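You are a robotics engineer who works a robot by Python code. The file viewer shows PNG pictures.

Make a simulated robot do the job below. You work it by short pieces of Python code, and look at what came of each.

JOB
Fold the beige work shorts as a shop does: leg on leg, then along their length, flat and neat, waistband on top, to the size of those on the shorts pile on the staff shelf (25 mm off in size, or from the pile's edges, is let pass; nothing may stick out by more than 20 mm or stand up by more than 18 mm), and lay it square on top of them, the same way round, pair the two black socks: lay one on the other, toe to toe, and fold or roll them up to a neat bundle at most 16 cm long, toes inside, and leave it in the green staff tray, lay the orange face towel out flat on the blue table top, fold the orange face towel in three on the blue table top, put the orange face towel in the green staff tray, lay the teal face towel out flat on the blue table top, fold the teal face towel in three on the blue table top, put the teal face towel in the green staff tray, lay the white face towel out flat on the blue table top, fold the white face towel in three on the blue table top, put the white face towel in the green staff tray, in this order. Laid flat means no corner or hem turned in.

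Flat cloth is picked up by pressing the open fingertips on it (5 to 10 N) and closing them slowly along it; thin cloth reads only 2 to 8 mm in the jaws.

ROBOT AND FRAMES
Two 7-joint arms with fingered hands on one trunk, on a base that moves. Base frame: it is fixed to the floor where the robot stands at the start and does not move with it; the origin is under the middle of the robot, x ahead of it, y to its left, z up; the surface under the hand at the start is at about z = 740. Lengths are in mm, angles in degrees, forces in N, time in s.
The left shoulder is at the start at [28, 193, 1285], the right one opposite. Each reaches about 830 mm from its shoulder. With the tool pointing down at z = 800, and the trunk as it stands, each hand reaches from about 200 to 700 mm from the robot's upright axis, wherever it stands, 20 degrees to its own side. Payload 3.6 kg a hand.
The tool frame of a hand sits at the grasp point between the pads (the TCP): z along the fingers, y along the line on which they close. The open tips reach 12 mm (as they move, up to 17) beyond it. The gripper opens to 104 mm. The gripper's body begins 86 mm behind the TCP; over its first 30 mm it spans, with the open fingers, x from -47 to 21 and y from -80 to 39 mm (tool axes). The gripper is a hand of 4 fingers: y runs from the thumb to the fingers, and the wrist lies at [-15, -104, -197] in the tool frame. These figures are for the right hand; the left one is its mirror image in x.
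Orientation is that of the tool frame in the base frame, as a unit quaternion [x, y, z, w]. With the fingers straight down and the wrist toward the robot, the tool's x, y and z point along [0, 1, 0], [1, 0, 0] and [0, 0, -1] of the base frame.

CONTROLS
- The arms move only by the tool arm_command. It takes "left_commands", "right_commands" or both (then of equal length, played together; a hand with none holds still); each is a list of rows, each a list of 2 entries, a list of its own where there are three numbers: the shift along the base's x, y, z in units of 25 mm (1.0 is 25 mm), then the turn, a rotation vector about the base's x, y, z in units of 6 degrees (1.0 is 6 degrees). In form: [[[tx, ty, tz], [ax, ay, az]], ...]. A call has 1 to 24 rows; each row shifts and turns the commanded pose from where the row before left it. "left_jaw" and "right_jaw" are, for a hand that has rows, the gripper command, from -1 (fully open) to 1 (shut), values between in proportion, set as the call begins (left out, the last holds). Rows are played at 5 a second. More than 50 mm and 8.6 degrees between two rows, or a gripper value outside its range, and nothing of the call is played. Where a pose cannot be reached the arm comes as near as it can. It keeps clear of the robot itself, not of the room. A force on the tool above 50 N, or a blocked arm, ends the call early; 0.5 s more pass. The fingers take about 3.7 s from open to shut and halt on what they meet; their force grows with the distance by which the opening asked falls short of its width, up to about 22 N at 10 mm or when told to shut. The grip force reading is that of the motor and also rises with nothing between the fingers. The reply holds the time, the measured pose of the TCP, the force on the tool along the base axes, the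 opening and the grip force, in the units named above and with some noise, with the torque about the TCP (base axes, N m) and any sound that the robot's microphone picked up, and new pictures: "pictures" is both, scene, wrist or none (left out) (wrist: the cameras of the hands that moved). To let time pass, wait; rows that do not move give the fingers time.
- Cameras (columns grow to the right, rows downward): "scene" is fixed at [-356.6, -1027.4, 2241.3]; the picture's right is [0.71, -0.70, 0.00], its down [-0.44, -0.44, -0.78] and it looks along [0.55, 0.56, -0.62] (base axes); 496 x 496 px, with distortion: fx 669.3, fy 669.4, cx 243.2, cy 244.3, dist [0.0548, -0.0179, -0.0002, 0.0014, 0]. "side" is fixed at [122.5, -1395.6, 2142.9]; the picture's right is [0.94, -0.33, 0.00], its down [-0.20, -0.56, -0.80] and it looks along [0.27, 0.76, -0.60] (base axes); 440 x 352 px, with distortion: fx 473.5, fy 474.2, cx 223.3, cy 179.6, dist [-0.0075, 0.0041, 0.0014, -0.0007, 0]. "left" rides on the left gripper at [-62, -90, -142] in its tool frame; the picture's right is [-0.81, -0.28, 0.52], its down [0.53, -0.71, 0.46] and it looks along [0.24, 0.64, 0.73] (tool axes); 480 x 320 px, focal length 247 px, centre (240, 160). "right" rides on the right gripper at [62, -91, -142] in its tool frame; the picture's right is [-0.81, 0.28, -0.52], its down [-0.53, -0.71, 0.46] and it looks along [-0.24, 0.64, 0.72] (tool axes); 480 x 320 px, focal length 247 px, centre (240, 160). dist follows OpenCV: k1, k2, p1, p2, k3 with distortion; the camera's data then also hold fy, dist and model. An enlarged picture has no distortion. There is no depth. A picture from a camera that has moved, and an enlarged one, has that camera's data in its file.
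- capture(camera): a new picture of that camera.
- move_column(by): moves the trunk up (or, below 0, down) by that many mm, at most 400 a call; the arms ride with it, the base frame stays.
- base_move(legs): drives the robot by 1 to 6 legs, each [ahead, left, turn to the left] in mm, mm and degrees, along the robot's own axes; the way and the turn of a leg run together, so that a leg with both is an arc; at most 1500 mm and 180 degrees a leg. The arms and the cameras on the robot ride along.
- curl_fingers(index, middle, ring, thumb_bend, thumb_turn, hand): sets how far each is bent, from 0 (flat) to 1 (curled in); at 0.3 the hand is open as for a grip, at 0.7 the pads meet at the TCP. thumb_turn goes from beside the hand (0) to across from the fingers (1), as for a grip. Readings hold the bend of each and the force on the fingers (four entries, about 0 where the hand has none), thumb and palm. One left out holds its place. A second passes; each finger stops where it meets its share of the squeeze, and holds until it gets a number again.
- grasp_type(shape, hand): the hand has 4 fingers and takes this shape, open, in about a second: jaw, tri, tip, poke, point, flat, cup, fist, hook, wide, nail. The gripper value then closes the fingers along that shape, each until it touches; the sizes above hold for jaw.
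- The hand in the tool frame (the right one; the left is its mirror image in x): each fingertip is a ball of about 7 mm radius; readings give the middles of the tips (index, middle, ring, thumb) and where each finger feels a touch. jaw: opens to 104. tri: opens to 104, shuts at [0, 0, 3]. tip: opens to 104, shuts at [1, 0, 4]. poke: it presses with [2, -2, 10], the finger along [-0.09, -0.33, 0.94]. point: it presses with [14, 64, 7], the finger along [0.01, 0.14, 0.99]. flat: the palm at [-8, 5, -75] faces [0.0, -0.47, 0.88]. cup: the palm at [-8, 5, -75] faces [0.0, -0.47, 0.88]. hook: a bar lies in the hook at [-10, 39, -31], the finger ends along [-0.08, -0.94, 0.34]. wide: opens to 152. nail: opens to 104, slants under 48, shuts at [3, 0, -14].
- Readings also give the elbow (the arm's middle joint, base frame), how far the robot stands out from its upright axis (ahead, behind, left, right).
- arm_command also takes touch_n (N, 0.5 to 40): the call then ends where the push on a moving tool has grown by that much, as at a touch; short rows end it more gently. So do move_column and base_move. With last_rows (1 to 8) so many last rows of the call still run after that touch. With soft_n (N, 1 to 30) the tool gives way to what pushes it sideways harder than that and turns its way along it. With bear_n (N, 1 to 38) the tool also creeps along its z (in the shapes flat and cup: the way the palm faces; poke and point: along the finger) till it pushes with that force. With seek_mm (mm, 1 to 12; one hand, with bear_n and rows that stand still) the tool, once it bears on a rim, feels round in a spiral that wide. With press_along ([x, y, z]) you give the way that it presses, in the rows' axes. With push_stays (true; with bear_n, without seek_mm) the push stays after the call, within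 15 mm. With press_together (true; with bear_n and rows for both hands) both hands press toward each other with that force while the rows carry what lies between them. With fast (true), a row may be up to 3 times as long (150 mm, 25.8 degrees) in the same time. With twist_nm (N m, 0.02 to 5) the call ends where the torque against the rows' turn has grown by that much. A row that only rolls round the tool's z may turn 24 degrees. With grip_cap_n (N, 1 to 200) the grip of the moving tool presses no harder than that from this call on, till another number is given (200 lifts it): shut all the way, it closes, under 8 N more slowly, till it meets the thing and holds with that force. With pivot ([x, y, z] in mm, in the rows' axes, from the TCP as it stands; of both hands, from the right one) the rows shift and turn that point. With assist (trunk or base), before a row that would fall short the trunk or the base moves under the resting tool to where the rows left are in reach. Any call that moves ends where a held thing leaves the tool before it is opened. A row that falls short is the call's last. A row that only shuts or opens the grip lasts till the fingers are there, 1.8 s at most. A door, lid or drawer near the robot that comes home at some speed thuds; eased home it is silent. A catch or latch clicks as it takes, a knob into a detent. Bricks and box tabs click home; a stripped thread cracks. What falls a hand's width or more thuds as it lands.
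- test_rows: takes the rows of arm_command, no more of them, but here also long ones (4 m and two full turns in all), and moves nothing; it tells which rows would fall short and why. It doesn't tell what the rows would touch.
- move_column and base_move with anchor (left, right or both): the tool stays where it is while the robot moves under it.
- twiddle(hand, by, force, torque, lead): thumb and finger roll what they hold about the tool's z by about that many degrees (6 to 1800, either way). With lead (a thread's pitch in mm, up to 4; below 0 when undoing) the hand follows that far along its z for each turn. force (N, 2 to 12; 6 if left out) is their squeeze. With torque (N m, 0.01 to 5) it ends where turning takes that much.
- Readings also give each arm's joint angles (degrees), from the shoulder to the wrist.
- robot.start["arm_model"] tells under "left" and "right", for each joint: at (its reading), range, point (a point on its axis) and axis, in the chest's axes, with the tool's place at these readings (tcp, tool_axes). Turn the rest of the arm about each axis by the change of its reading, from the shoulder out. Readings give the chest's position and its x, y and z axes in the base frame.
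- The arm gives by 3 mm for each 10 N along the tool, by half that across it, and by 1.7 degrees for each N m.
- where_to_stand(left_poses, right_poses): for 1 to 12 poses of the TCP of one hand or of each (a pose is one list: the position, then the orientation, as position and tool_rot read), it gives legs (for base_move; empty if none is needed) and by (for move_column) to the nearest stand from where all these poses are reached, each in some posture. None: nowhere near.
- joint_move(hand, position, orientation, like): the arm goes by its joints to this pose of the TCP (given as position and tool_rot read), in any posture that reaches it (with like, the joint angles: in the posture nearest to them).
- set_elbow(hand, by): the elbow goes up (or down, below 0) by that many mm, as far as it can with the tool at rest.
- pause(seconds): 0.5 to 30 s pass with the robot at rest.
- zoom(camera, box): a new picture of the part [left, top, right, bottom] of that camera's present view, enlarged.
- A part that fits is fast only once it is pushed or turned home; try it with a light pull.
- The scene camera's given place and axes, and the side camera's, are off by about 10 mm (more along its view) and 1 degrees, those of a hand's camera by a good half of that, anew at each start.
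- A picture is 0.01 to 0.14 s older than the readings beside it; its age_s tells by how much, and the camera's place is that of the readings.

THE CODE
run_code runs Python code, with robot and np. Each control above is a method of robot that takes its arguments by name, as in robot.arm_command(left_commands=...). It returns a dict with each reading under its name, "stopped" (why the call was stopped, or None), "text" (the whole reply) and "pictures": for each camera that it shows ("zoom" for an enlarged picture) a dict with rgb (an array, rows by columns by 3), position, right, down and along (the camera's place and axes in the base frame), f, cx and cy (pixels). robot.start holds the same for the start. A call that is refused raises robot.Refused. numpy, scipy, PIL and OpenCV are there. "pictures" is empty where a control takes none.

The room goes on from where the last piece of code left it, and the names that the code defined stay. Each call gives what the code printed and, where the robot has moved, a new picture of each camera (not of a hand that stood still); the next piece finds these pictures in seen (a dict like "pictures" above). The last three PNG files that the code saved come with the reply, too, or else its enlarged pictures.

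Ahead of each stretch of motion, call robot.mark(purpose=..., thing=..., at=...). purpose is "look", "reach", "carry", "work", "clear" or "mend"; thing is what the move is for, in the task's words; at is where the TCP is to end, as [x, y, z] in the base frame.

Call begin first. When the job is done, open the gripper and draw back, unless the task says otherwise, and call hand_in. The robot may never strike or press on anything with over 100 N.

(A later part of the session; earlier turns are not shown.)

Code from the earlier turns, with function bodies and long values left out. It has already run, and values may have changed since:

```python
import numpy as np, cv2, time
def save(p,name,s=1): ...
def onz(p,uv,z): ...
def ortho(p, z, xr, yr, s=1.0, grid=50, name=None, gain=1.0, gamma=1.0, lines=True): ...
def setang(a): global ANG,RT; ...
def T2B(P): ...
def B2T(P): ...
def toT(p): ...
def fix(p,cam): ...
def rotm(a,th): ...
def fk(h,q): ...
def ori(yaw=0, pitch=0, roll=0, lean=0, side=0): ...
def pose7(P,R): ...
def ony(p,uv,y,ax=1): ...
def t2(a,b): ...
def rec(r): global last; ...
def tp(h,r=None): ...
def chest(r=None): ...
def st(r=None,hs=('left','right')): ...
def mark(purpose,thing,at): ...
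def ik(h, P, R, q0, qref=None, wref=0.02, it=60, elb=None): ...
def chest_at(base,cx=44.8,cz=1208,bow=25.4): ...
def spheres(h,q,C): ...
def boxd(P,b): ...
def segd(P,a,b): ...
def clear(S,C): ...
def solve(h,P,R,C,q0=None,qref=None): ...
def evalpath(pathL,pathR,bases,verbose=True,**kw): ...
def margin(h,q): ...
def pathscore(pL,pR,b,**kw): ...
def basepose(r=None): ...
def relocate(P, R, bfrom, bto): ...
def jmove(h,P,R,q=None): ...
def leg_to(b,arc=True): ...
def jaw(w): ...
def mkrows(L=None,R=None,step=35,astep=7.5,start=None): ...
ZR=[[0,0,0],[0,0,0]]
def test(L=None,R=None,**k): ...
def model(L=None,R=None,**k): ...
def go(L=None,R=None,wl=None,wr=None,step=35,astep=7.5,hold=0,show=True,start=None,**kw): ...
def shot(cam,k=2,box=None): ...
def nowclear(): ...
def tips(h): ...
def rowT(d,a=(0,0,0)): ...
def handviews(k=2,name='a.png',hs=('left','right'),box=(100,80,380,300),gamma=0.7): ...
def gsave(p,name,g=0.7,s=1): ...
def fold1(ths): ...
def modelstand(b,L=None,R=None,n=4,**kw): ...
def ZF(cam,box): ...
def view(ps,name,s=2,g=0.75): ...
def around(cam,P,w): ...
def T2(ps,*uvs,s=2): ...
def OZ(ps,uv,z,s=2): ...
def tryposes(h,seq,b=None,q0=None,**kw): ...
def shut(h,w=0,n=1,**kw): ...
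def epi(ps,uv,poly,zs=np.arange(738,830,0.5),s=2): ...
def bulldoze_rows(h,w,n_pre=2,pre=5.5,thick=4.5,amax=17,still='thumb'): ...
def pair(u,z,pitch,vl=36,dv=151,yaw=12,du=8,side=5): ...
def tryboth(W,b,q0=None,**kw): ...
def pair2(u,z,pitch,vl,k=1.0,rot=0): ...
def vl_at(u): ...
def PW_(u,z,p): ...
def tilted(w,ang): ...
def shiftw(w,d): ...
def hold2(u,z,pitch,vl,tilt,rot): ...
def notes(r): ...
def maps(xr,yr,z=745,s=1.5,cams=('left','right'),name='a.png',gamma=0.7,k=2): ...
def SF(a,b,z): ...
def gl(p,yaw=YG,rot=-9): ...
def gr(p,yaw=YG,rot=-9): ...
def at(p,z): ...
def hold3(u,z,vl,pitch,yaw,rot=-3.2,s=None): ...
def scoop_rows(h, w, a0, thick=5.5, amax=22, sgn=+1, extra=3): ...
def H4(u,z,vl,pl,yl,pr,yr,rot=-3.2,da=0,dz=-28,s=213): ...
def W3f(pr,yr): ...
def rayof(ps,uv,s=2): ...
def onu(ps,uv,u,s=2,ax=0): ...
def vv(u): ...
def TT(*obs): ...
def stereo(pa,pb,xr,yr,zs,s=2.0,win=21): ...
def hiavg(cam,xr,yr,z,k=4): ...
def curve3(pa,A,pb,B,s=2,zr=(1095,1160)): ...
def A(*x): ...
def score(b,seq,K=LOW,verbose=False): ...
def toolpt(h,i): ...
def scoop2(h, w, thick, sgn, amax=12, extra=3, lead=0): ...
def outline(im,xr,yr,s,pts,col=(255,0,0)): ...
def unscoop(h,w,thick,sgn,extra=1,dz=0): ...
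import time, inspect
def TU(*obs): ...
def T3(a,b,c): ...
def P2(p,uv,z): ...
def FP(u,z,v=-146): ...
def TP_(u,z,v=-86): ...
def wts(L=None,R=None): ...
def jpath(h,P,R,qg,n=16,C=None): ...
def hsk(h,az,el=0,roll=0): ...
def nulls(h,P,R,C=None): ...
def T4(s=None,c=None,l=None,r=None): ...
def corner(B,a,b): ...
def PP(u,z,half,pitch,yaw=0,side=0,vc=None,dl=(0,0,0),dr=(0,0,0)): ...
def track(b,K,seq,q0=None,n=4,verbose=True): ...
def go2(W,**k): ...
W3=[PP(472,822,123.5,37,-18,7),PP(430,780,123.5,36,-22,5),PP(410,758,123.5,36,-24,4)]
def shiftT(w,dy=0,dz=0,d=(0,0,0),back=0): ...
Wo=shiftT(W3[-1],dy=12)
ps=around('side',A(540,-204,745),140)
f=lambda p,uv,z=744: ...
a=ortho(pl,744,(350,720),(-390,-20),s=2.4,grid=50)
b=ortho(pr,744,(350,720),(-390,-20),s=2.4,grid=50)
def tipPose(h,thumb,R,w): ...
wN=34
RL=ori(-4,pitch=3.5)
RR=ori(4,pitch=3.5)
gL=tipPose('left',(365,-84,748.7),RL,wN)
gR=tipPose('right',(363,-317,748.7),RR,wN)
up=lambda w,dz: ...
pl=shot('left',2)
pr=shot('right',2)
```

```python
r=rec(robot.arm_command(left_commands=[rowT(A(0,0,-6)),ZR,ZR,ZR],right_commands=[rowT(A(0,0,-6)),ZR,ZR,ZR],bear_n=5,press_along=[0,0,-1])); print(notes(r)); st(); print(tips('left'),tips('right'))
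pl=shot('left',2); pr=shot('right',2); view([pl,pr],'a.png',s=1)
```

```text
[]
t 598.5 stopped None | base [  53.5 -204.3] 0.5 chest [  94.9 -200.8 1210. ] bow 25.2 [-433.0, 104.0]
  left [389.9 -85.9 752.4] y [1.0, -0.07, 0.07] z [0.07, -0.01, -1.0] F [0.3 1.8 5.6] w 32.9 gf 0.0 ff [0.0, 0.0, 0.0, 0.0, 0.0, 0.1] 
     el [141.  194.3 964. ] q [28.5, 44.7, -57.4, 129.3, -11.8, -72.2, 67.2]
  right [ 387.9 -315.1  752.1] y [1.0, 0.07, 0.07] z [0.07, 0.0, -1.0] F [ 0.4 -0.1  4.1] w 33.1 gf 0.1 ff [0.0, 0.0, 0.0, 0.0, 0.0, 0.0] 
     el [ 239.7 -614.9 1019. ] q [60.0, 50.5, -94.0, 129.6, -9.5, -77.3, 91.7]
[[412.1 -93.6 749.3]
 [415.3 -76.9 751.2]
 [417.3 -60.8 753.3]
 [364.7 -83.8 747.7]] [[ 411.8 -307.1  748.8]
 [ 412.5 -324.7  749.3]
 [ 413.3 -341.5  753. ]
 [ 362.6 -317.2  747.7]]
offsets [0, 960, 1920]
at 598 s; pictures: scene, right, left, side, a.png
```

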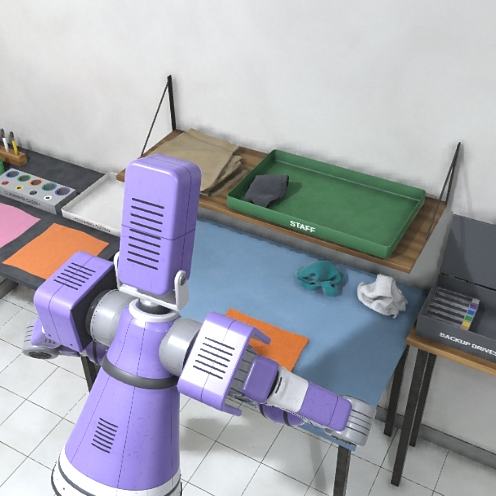

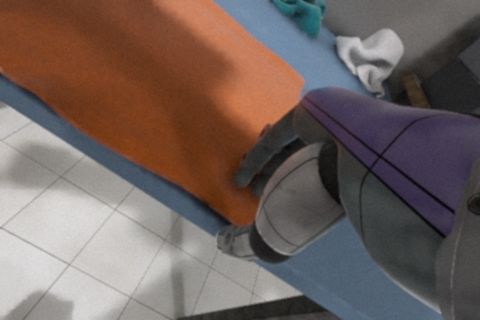

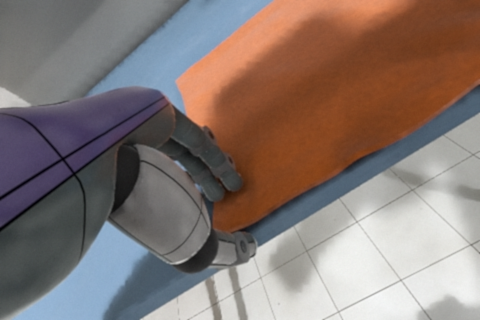

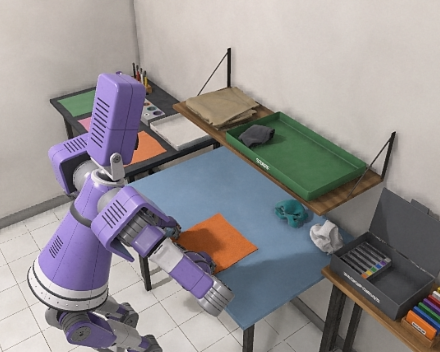

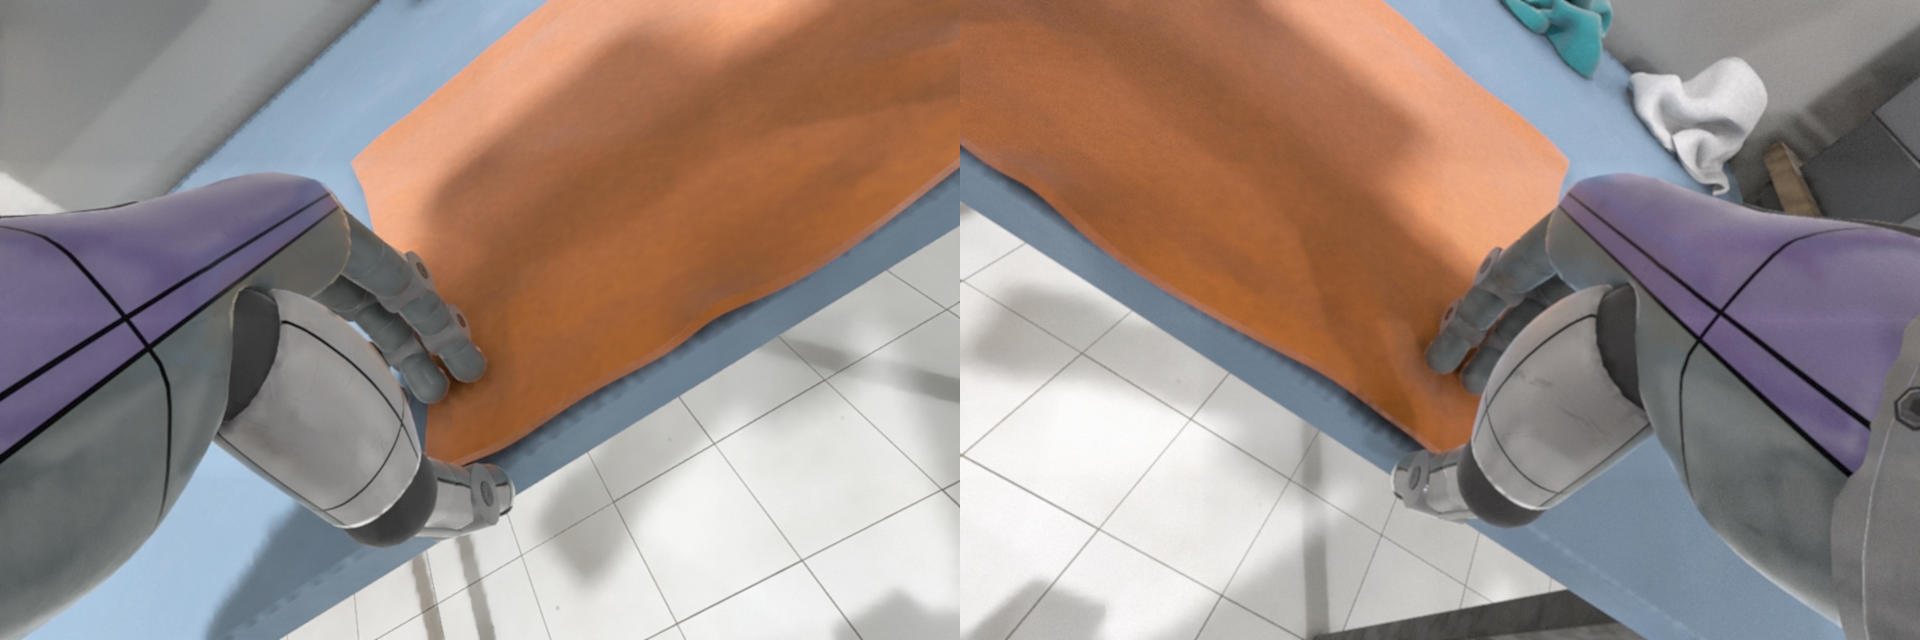

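```python
r=rec(robot.arm_command(left_commands=scoop2('left',33,2.3,+1,amax=9),right_commands=scoop2('right',33,2.3,+1,amax=9),left_jaw=1,right_jaw=1,bear_n=5,press_along=[0,0,-1])); print(notes(r)); print(tips('left')[[0,3]],tips('right')[[0,3]])
pl0=shot('left',2); pr0=shot('right',2); view([pl0,pr0],'a.png',s=1)
pL,pR=tp('left')[0],tp('right')[0]; print(pL,pR)
mark('work','orange face towel',A(512,-202,765))
def H2(du,z,pitch,yaw=-4,dv=0): return ((A(pL[0]+du,pL[1]+dv,z),ori(yaw,pitch=pitch)),(A(pR[0]+du,pR[1]-dv,z),ori(-yaw,pitch=pitch)))
go2([H2(6,768,7),H2(24,787,2)],step=10,show=False)
pl=shot('left',2); pr=shot('right',2); view([pl,pr],'b.png',s=1)
```

```text
['left_touch: [-, -, -, [-3.0, -15.8, 13.2]]']
[[409.1 -93.4 752. ]
 [395.  -85.6 749.7]] [[ 401.8 -307.7  752.5]
 [ 388.3 -314.1  748.8]]
offsets [0, 960, 1920]
[405.7 -87.4 755.2] [ 403.9 -313.7  755.1]
offsets [0, 960, 1920]
at 602 s; pictures: scene, right, left, side, a.png, b.png
```

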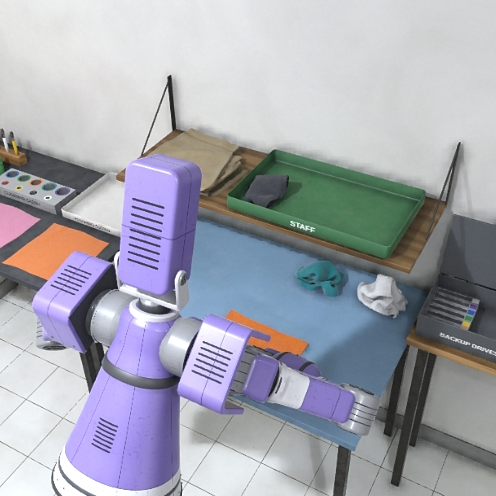

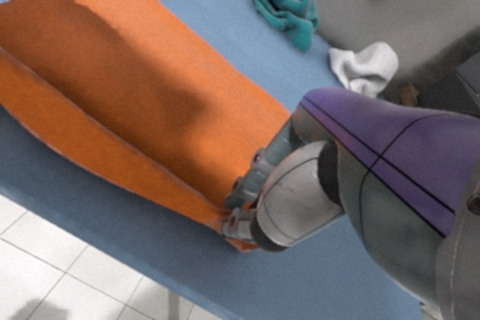

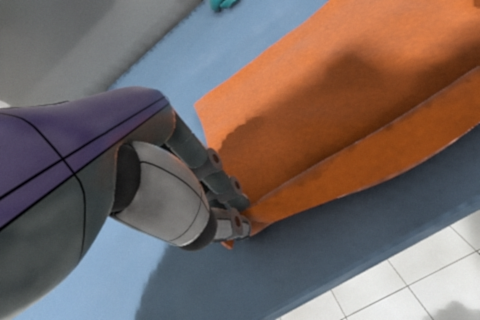

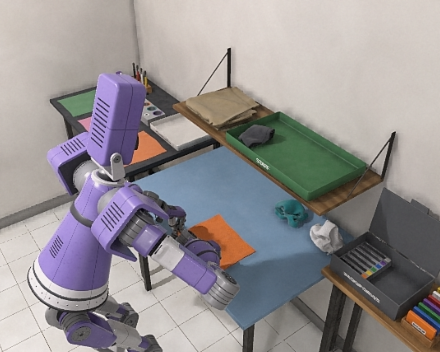

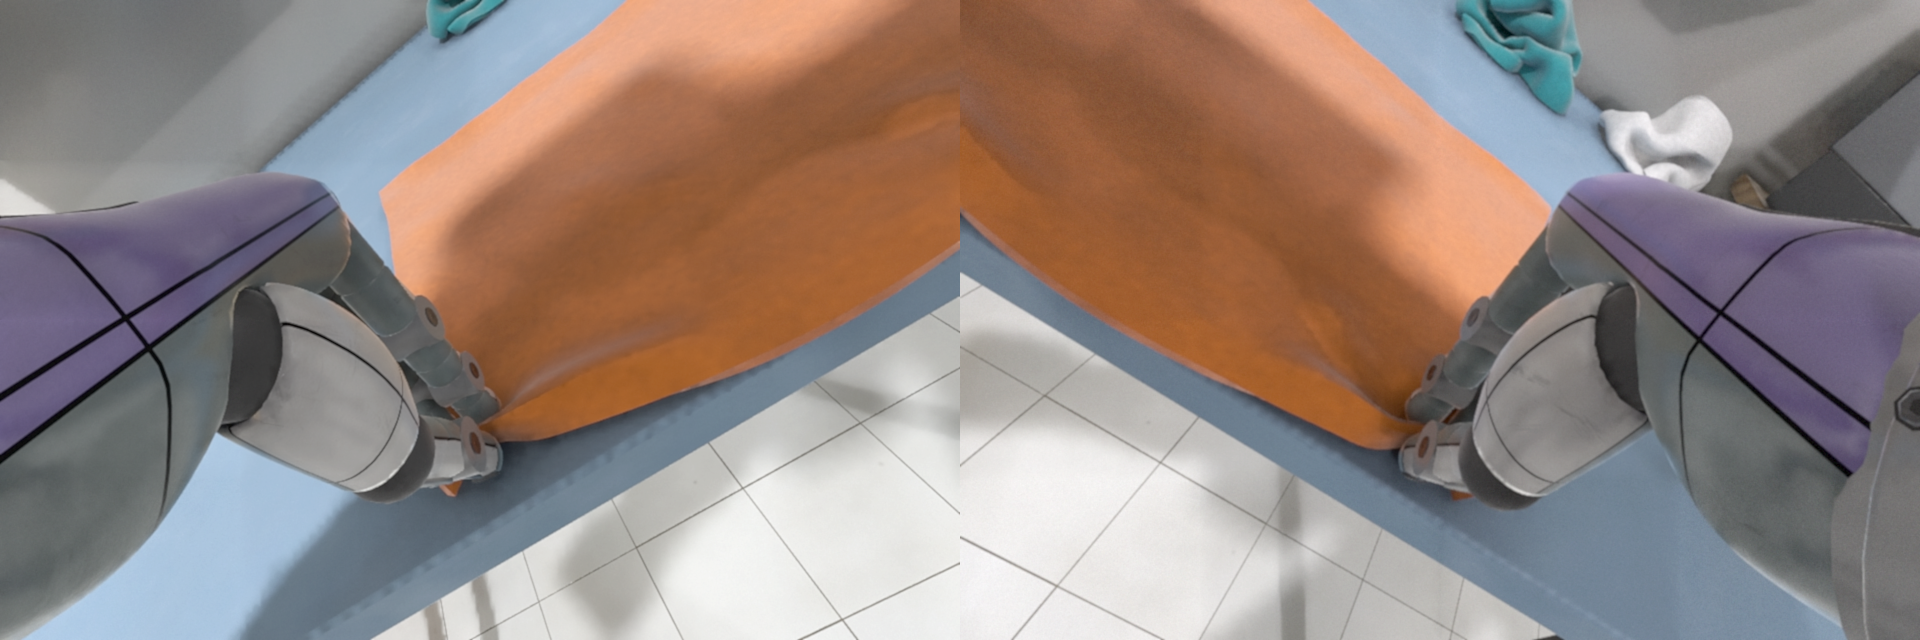

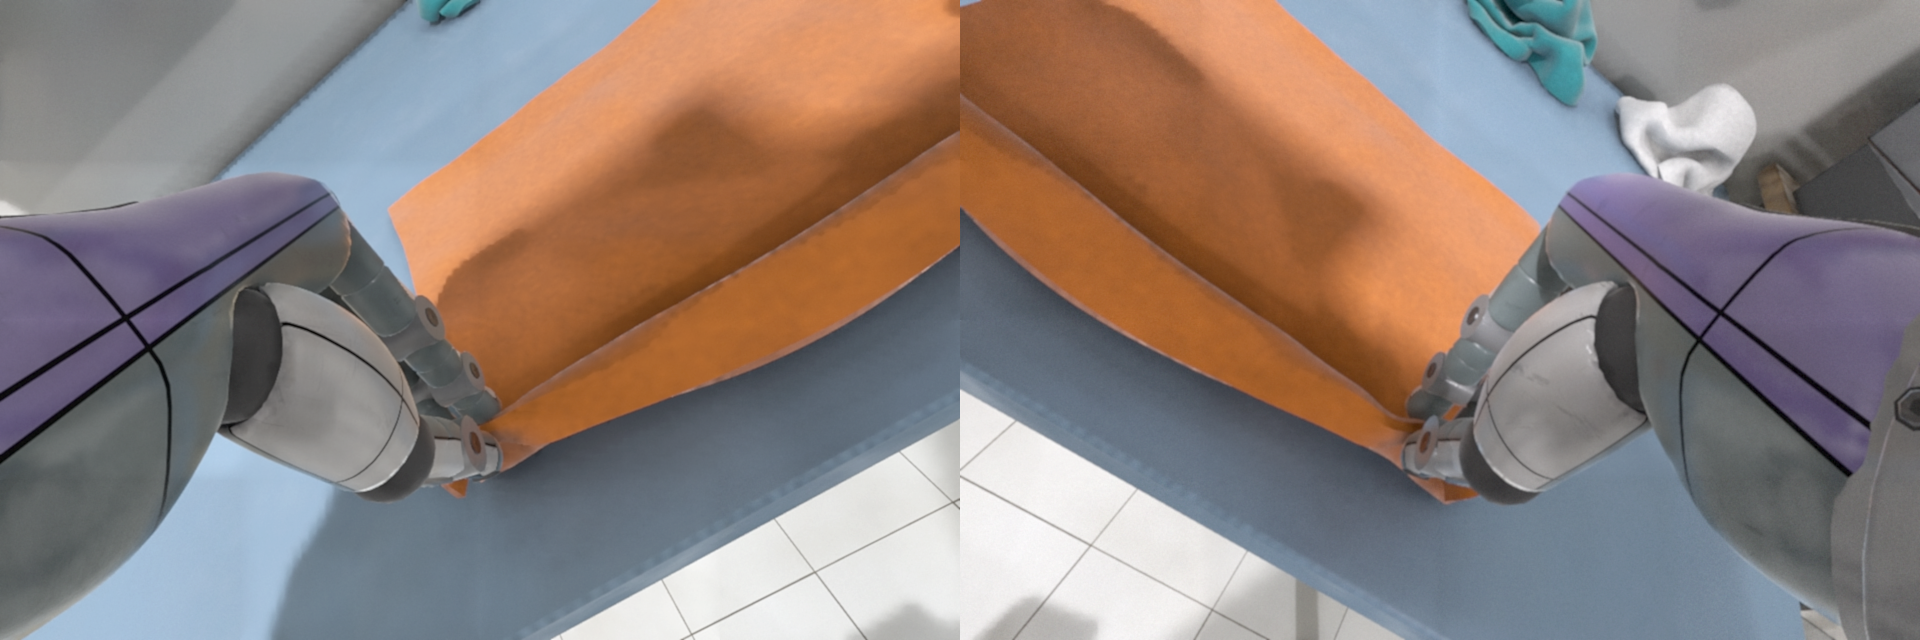

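```python
print('FL',f(pl,(390,208),746))
W=[H2(52,796,-10,dv=0),H2(85,788,-26,dv=0.5),H2(108,768,-40,dv=1)]
model(L=[w[0] for w in W],R=[w[1] for w in W],step=12,astep=6)
go2(W,step=12,astep=6)
ps=around('side',A(520,-204,760),110); pl=shot('left',2); pr=shot('right',2); view([pl,pr],'b.png',s=1); view([ps],'a.png',s=2)
```

```text
FL [657.6 -68.  746. ]
model left env (8, 'table', 9, 7) body 138 err 0 jm 17 q [66.0, 21.0, -49.0, 78.0, 44.0, -97.0, 34.0]
model right env (8, 'table', 9, 7) body 155 err 0 jm 16 q [83.0, 30.0, -80.0, 79.0, 66.0, -81.0, 45.0]
t 604.5 stopped None | base [  53.6 -204.3] 0.5 chest [  95.5 -200.9 1209.7] bow 25.2 [-433.0, 104.0]
  left [513.9 -86.1 767.6] y [0.76, -0.05, -0.65] z [-0.64, 0.04, -0.76] F [-0.5 -0.6 -1. ] w 0.0 gf 22.1 ff [0.1, 0.0, 0.0, 0.0, 0.0, 0.0] 
     el [320.8  84.9 986. ] q [65.6, 21.2, -48.3, 78.1, 43.8, -96.9, 33.4]
  right [ 512.4 -315.1  768.8] y [0.76, 0.06, -0.65] z [-0.64, -0.04, -0.76] F [-0.8 -0.7 -1.7] w 0.0 gf 22.0 ff [0.1, 0.0, 0.0, 0.1, 0.0, 0.0] 
     el [ 359.5 -524.  1056. ] q [83.5, 30.0, -80.1, 79.3, 66.5, -80.9, 45.2]
offsets [0, 960, 1920]
offsets [0, 880]
at 605 s; pictures: scene, right, left, side, b.png, a.png
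```

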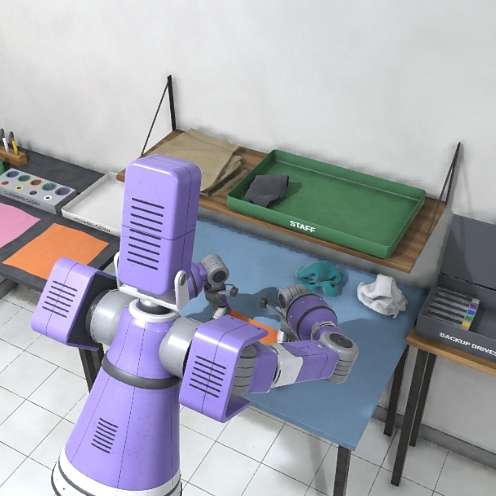

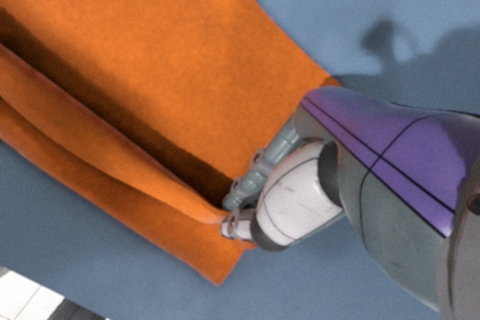

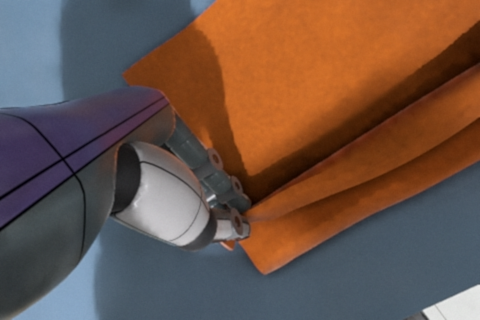

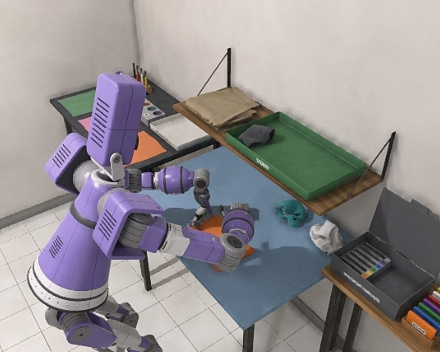

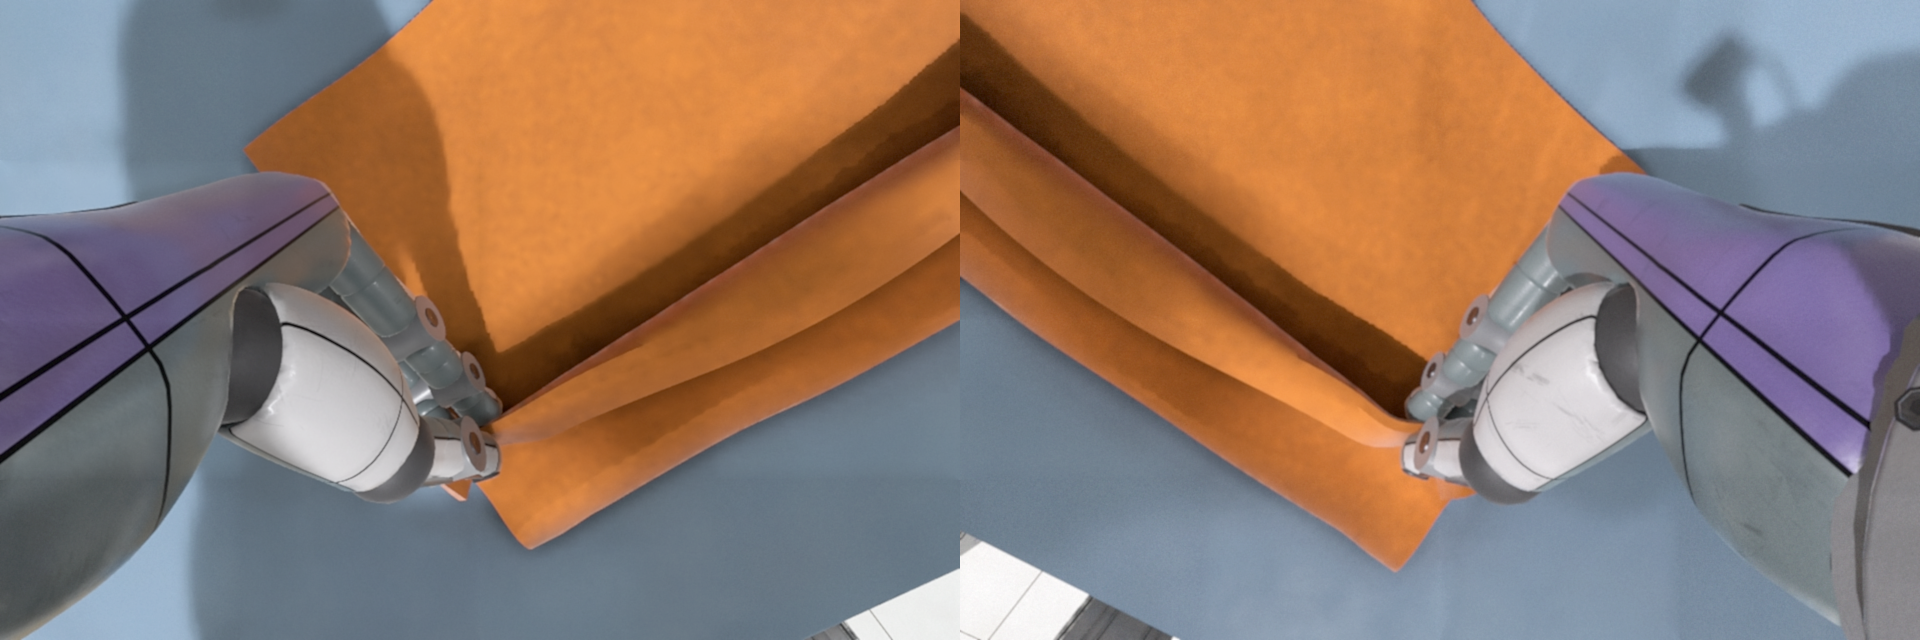

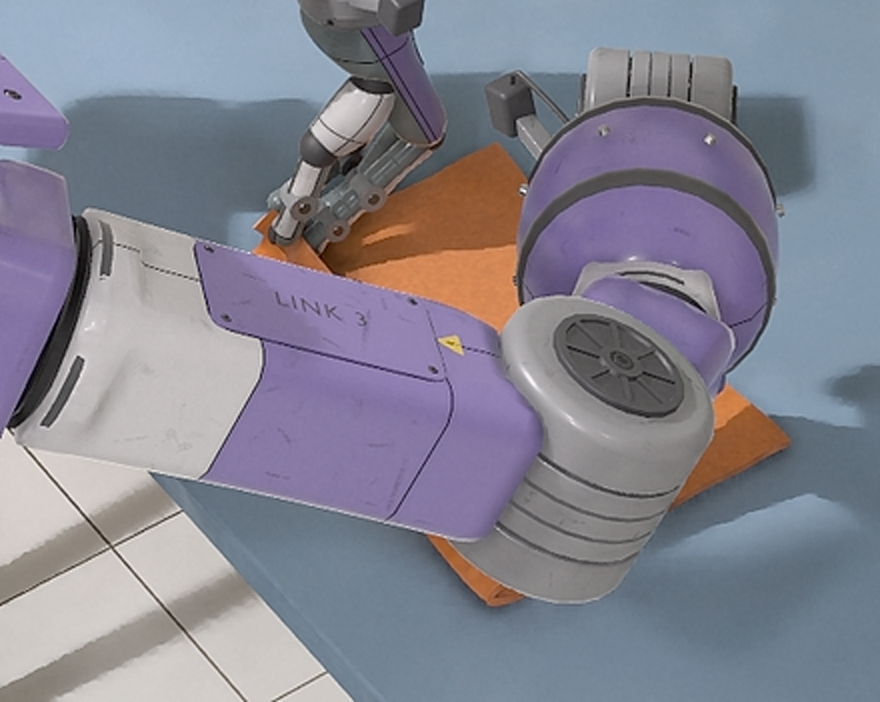

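```python
print('crease L',f(pl,(530,548),752),'mid',f(pl,(800,402),752),'crease R',f(pr,(436,571),752),P2(ps,(490,603),750),'FL',f(pl,(244,151),746),P2(ps,(497,143),746),'FR',P2(ps,(792,440),746))
a=ortho(pl,760,(430,680),(-390,-20),s=2.4,grid=50); b=ortho(pr,760,(430,680),(-390,-20),s=2.4,grid=50); save(np.hstack([a,b]),'a.png')
```

```text
crease L [460.6 -68.8 752. ] mid [ 456.6 -177.4  752. ] crease R [ 444.6 -343.3  752. ] [ 444. -348.  750.] FL [657.4 -66.2 746. ] [651. -71. 746.] FR [ 636. -349.  746.]
at 605 s; pictures: a.png
```

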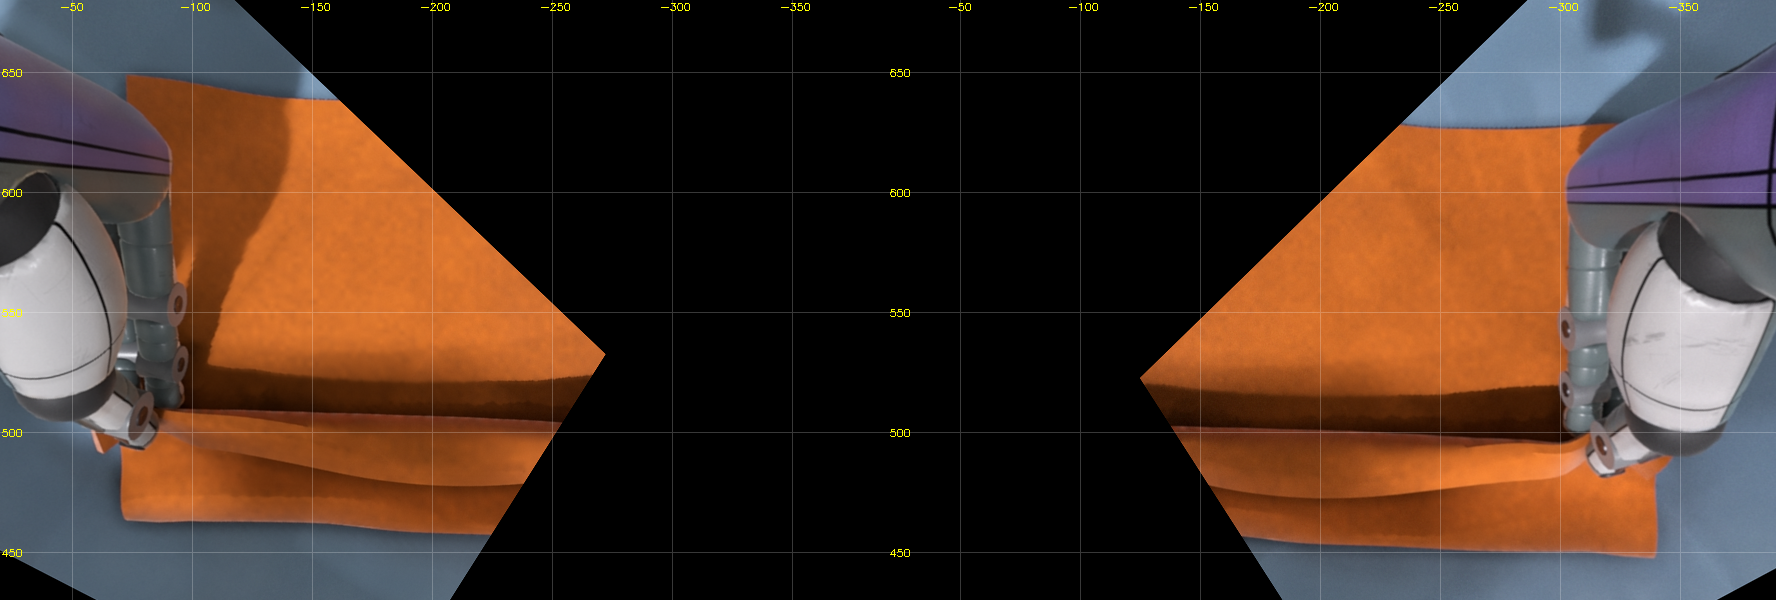

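```python
Wa=((A(pL[0]+119,pL[1]+1,765),ori(-4,pitch=-42)),(A(pR[0]+113,pR[1]-1,765),ori(4,pitch=-42)))
go2([Wa],step=6,show=False)
mark('clear','orange face towel',A(600,-204,800))
Wo=shiftT(Wa,dy=-12)
go2([Wo],step=2.6,wl=24,wr=24,hold=2,show=False)
pl=shot('left',2); pr=shot('right',2); view([pl,pr],'b.png',s=1); print(tips('left')[[0,3]])
```

```text
offsets [0, 960, 1920]
[[527.2 -91.5 756.5]
 [499.4 -83.2 783.7]]
at 607 s; pictures: scene, right, left, side, b.png
```

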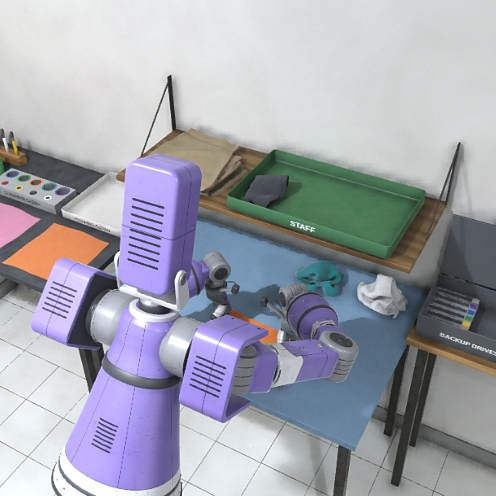

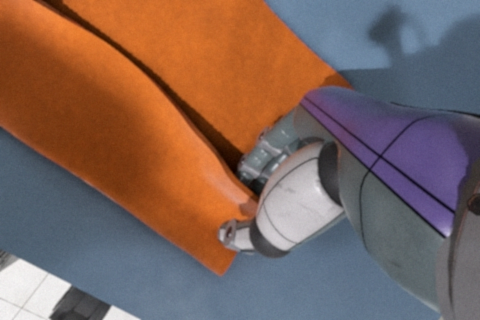

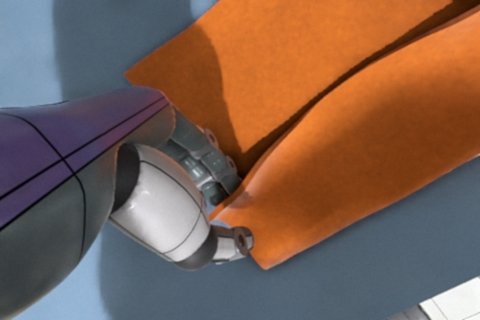

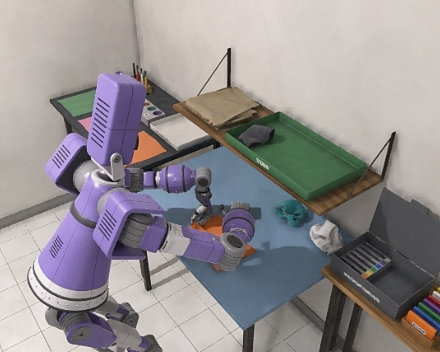

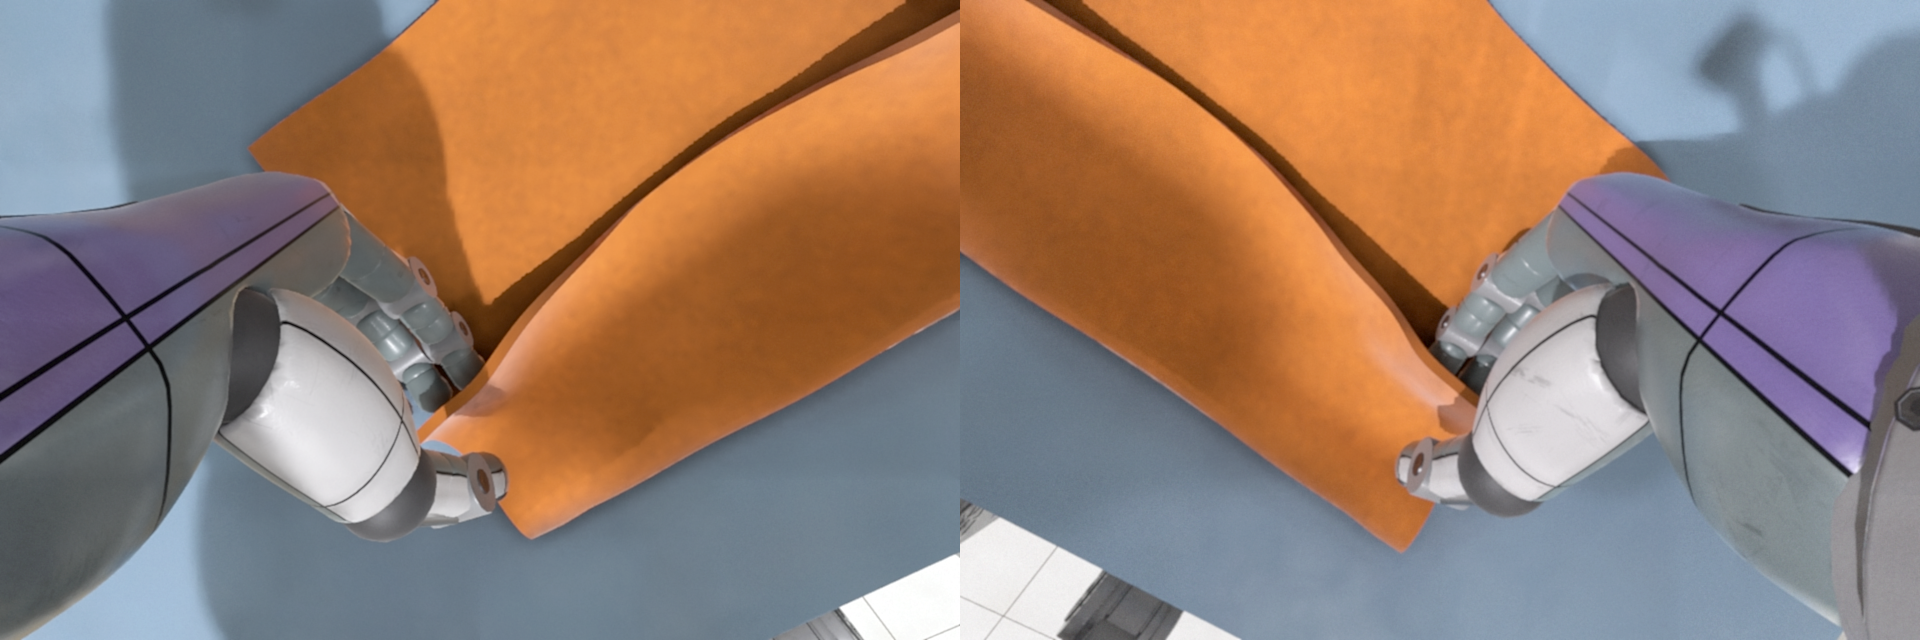

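```python
RL=ori(-2,pitch=-2.5); RR=ori(2,pitch=-2.5)
gL=tipPose('left',(617,-93,750.5),RL,wN); gR=tipPose('right',(603,-326,750.5),RR,wN)
W=[shiftT(Wo,d=(40,0,1)),((A(590,-88,795),ori(-3,pitch=-24)),(A(580,-320,795),ori(3,pitch=-24))),(up(gL,32),up(gR,32))]
mark('reach','orange face towel',gL[0])
go2(W,step=15,astep=6,wl=wN,wr=wN)
ps=around('side',A(560,-204,760),120); pc=around('scene',A(560,-204,760),170); pl=shot('left',2); pr=shot('right',2); view([pl,pr],'b.png',s=1); view([ps],'a.png',s=2)
a=ortho(pl,746,(430,680),(-390,-20),s=2.4,grid=50); b=ortho(pr,746,(430,680),(-390,-20),s=2.4,grid=50); save(np.hstack([a,b]),'c.png')
```

```text
t 609.3 stopped None | base [  53.6 -204.3] 0.5 chest [  95.4 -201.1 1209.9] bow 25.2 [-433.0, 104.0]
  left [640.9 -94.6 784.2] y [1.0, -0.04, -0.05] z [-0.05, 0.01, -1.0] F [-0.2  0.2 -0.5] w 34.6 gf 0.1 ff [0.1, 0.0, 0.0, 0.1, 0.0, 0.0] 
     el [313.3  94.5 984. ] q [64.4, 23.2, -50.0, 82.7, 20.9, -68.1, 41.4]
  right [ 627.6 -325.1  784.4] y [1.0, 0.03, -0.04] z [-0.04, 0.0, -1.0] F [-0.2 -0.6  0.2] w 32.9 gf 0.0 ff [0.0, 0.0, 0.0, 0.0, 0.0, 0.0] 
     el [ 342.8 -551.3 1055. ] q [81.4, 35.6, -80.2, 87.8, 32.4, -59.1, 62.2]
offsets [0, 960, 1920]
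offsets [0, 880]
at 609 s; pictures: scene, right, left, side, b.png, a.png, c.png
```

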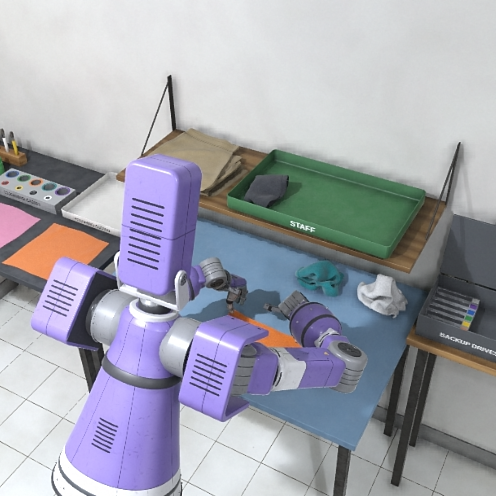

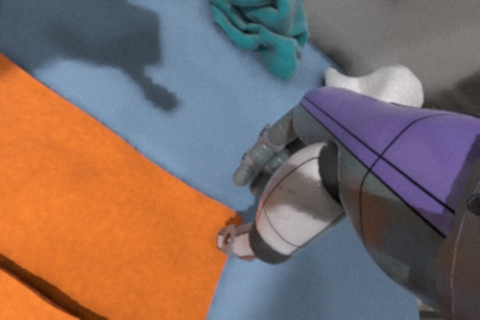

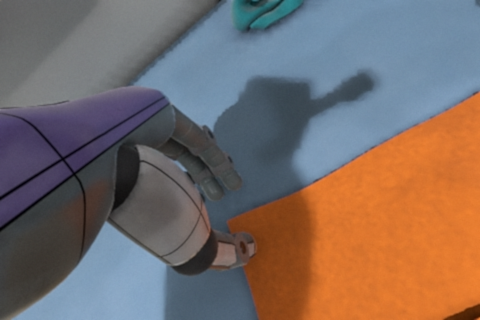

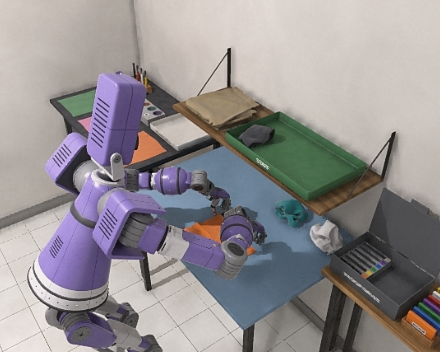

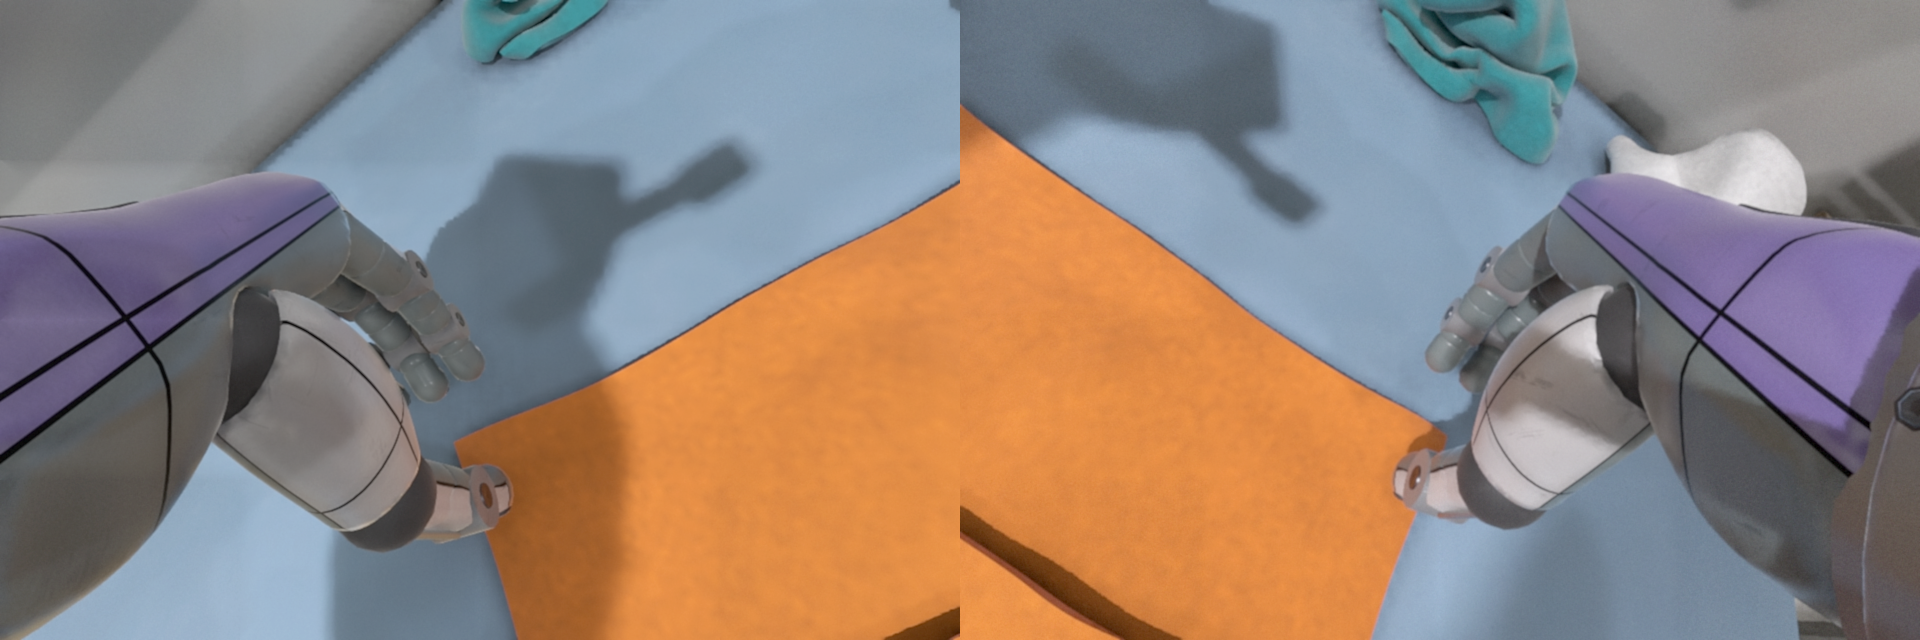

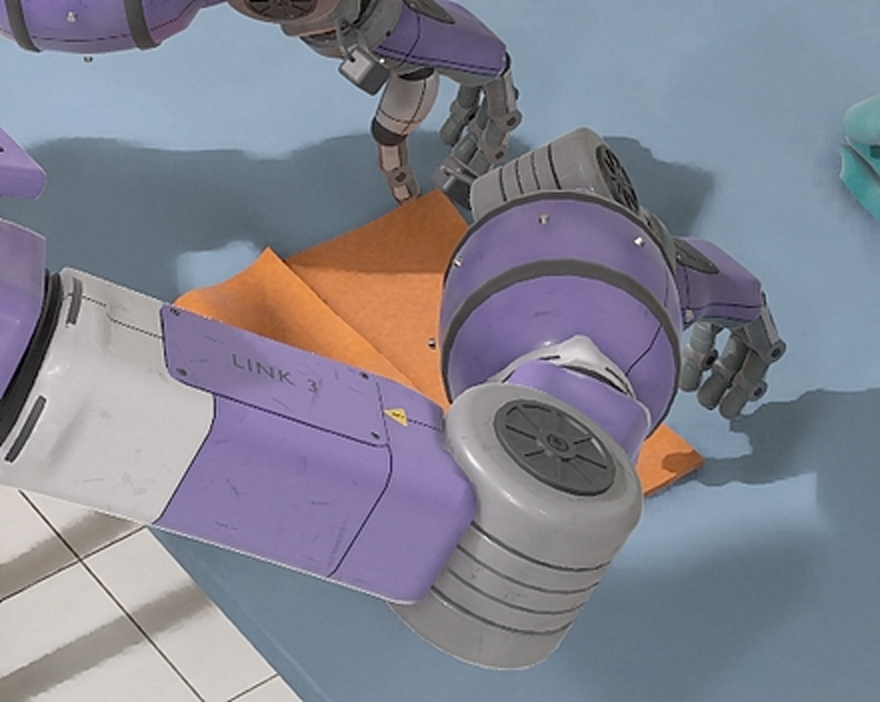

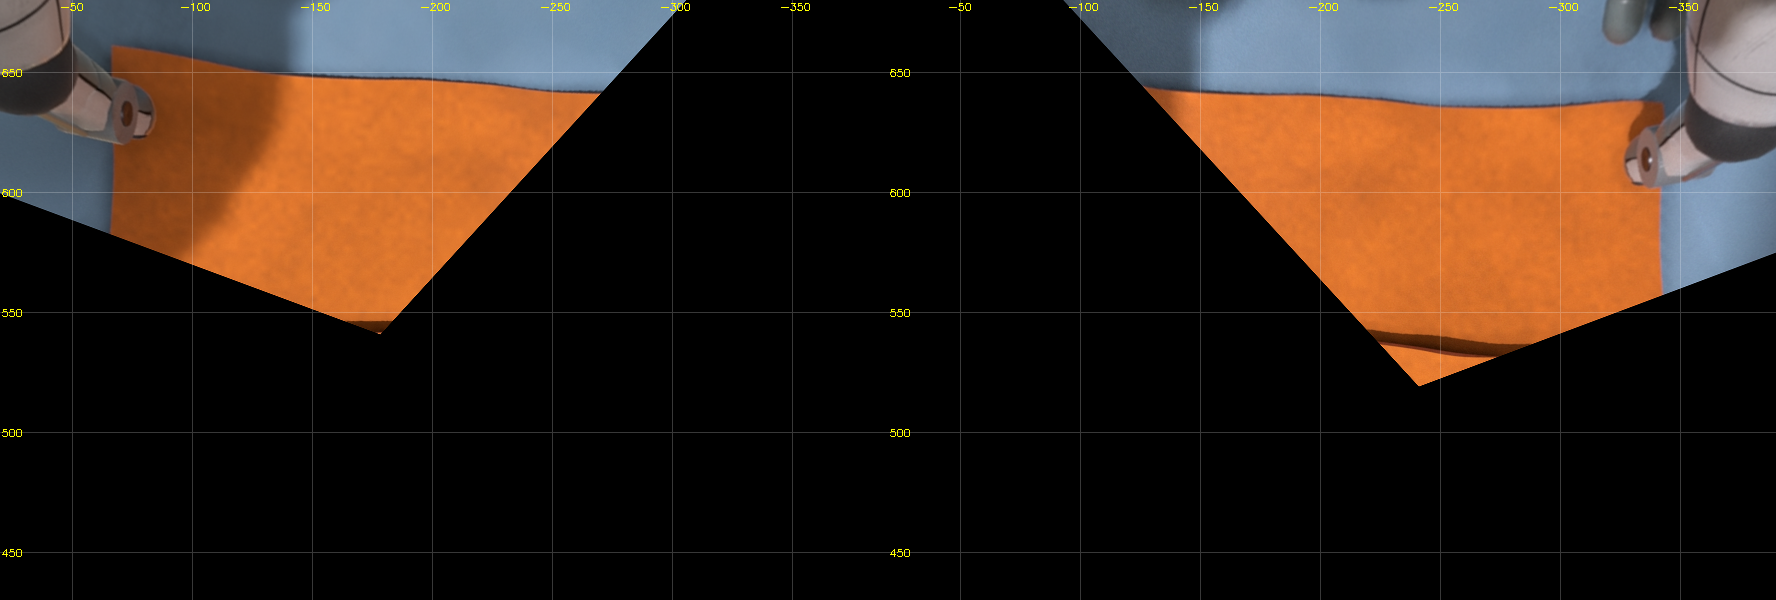

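```python
gL=tipPose('left',(620,-92,750.5),RL,wN); gR=tipPose('right',(603,-322,750.5),RR,wN)
go2([(up(gL,5),up(gR,5))],step=12,show=False)
r=rec(robot.arm_command(left_commands=[rowT(A(0,0,-4)),ZR,ZR],right_commands=[rowT(A(0,0,-4)),ZR,ZR],bear_n=5,press_along=[0,0,-1])); print(notes(r)); st(); print(tips('left'),tips('right'))
pl=shot('left',2); pr=shot('right',2); view([pl,pr],'a.png',s=1)
```

```text
['left_touch: [[-9.7, 25.1, 12.1], -, -, -]', 'right_touch: [[10.0, 24.3, 12.2], -, -, -]']
t 611.0 stopped None | base [  53.5 -204.4] 0.5 chest [  94.2 -200.9 1210.2] bow 25.1 [-433.0, 104.0]
  left [645.4 -92.7 752.7] y [1.0, -0.03, -0.03] z [-0.03, 0.0, -1.0] F [0.5 1.6 6.3] w 35.1 gf 0.0 ff [3.0, 0.0, 0.0, 0.0, 0.0, 0.0] 
     el [309.4  85.3 976. ] q [62.8, 21.4, -50.3, 76.8, 18.4, -61.9, 41.6]
  right [ 627.9 -320.5  752.5] y [1.0, 0.03, -0.04] z [-0.04, 0.0, -1.0] F [-0.7 -1.7  7.3] w 33.1 gf 0.1 ff [2.2, 0.1, 0.1, 0.0, 0.0, 0.0] 
     el [ 342.8 -537.7 1043. ] q [79.5, 32.9, -81.9, 82.3, 30.1, -54.9, 63.5]
[[668.8 -99.8 748.1]
 [669.1 -82.1 747.3]
 [671.2 -66.3 752.2]
 [620.3 -91.2 751.5]] [[ 650.7 -313.6  747.6]
 [ 652.  -331.   747.3]
 [ 653.7 -347.7  751.3]
 [ 603.3 -321.3  750.2]]
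offsets [0, 960, 1920]
at 611 s; pictures: scene, right, left, side, a.png
```

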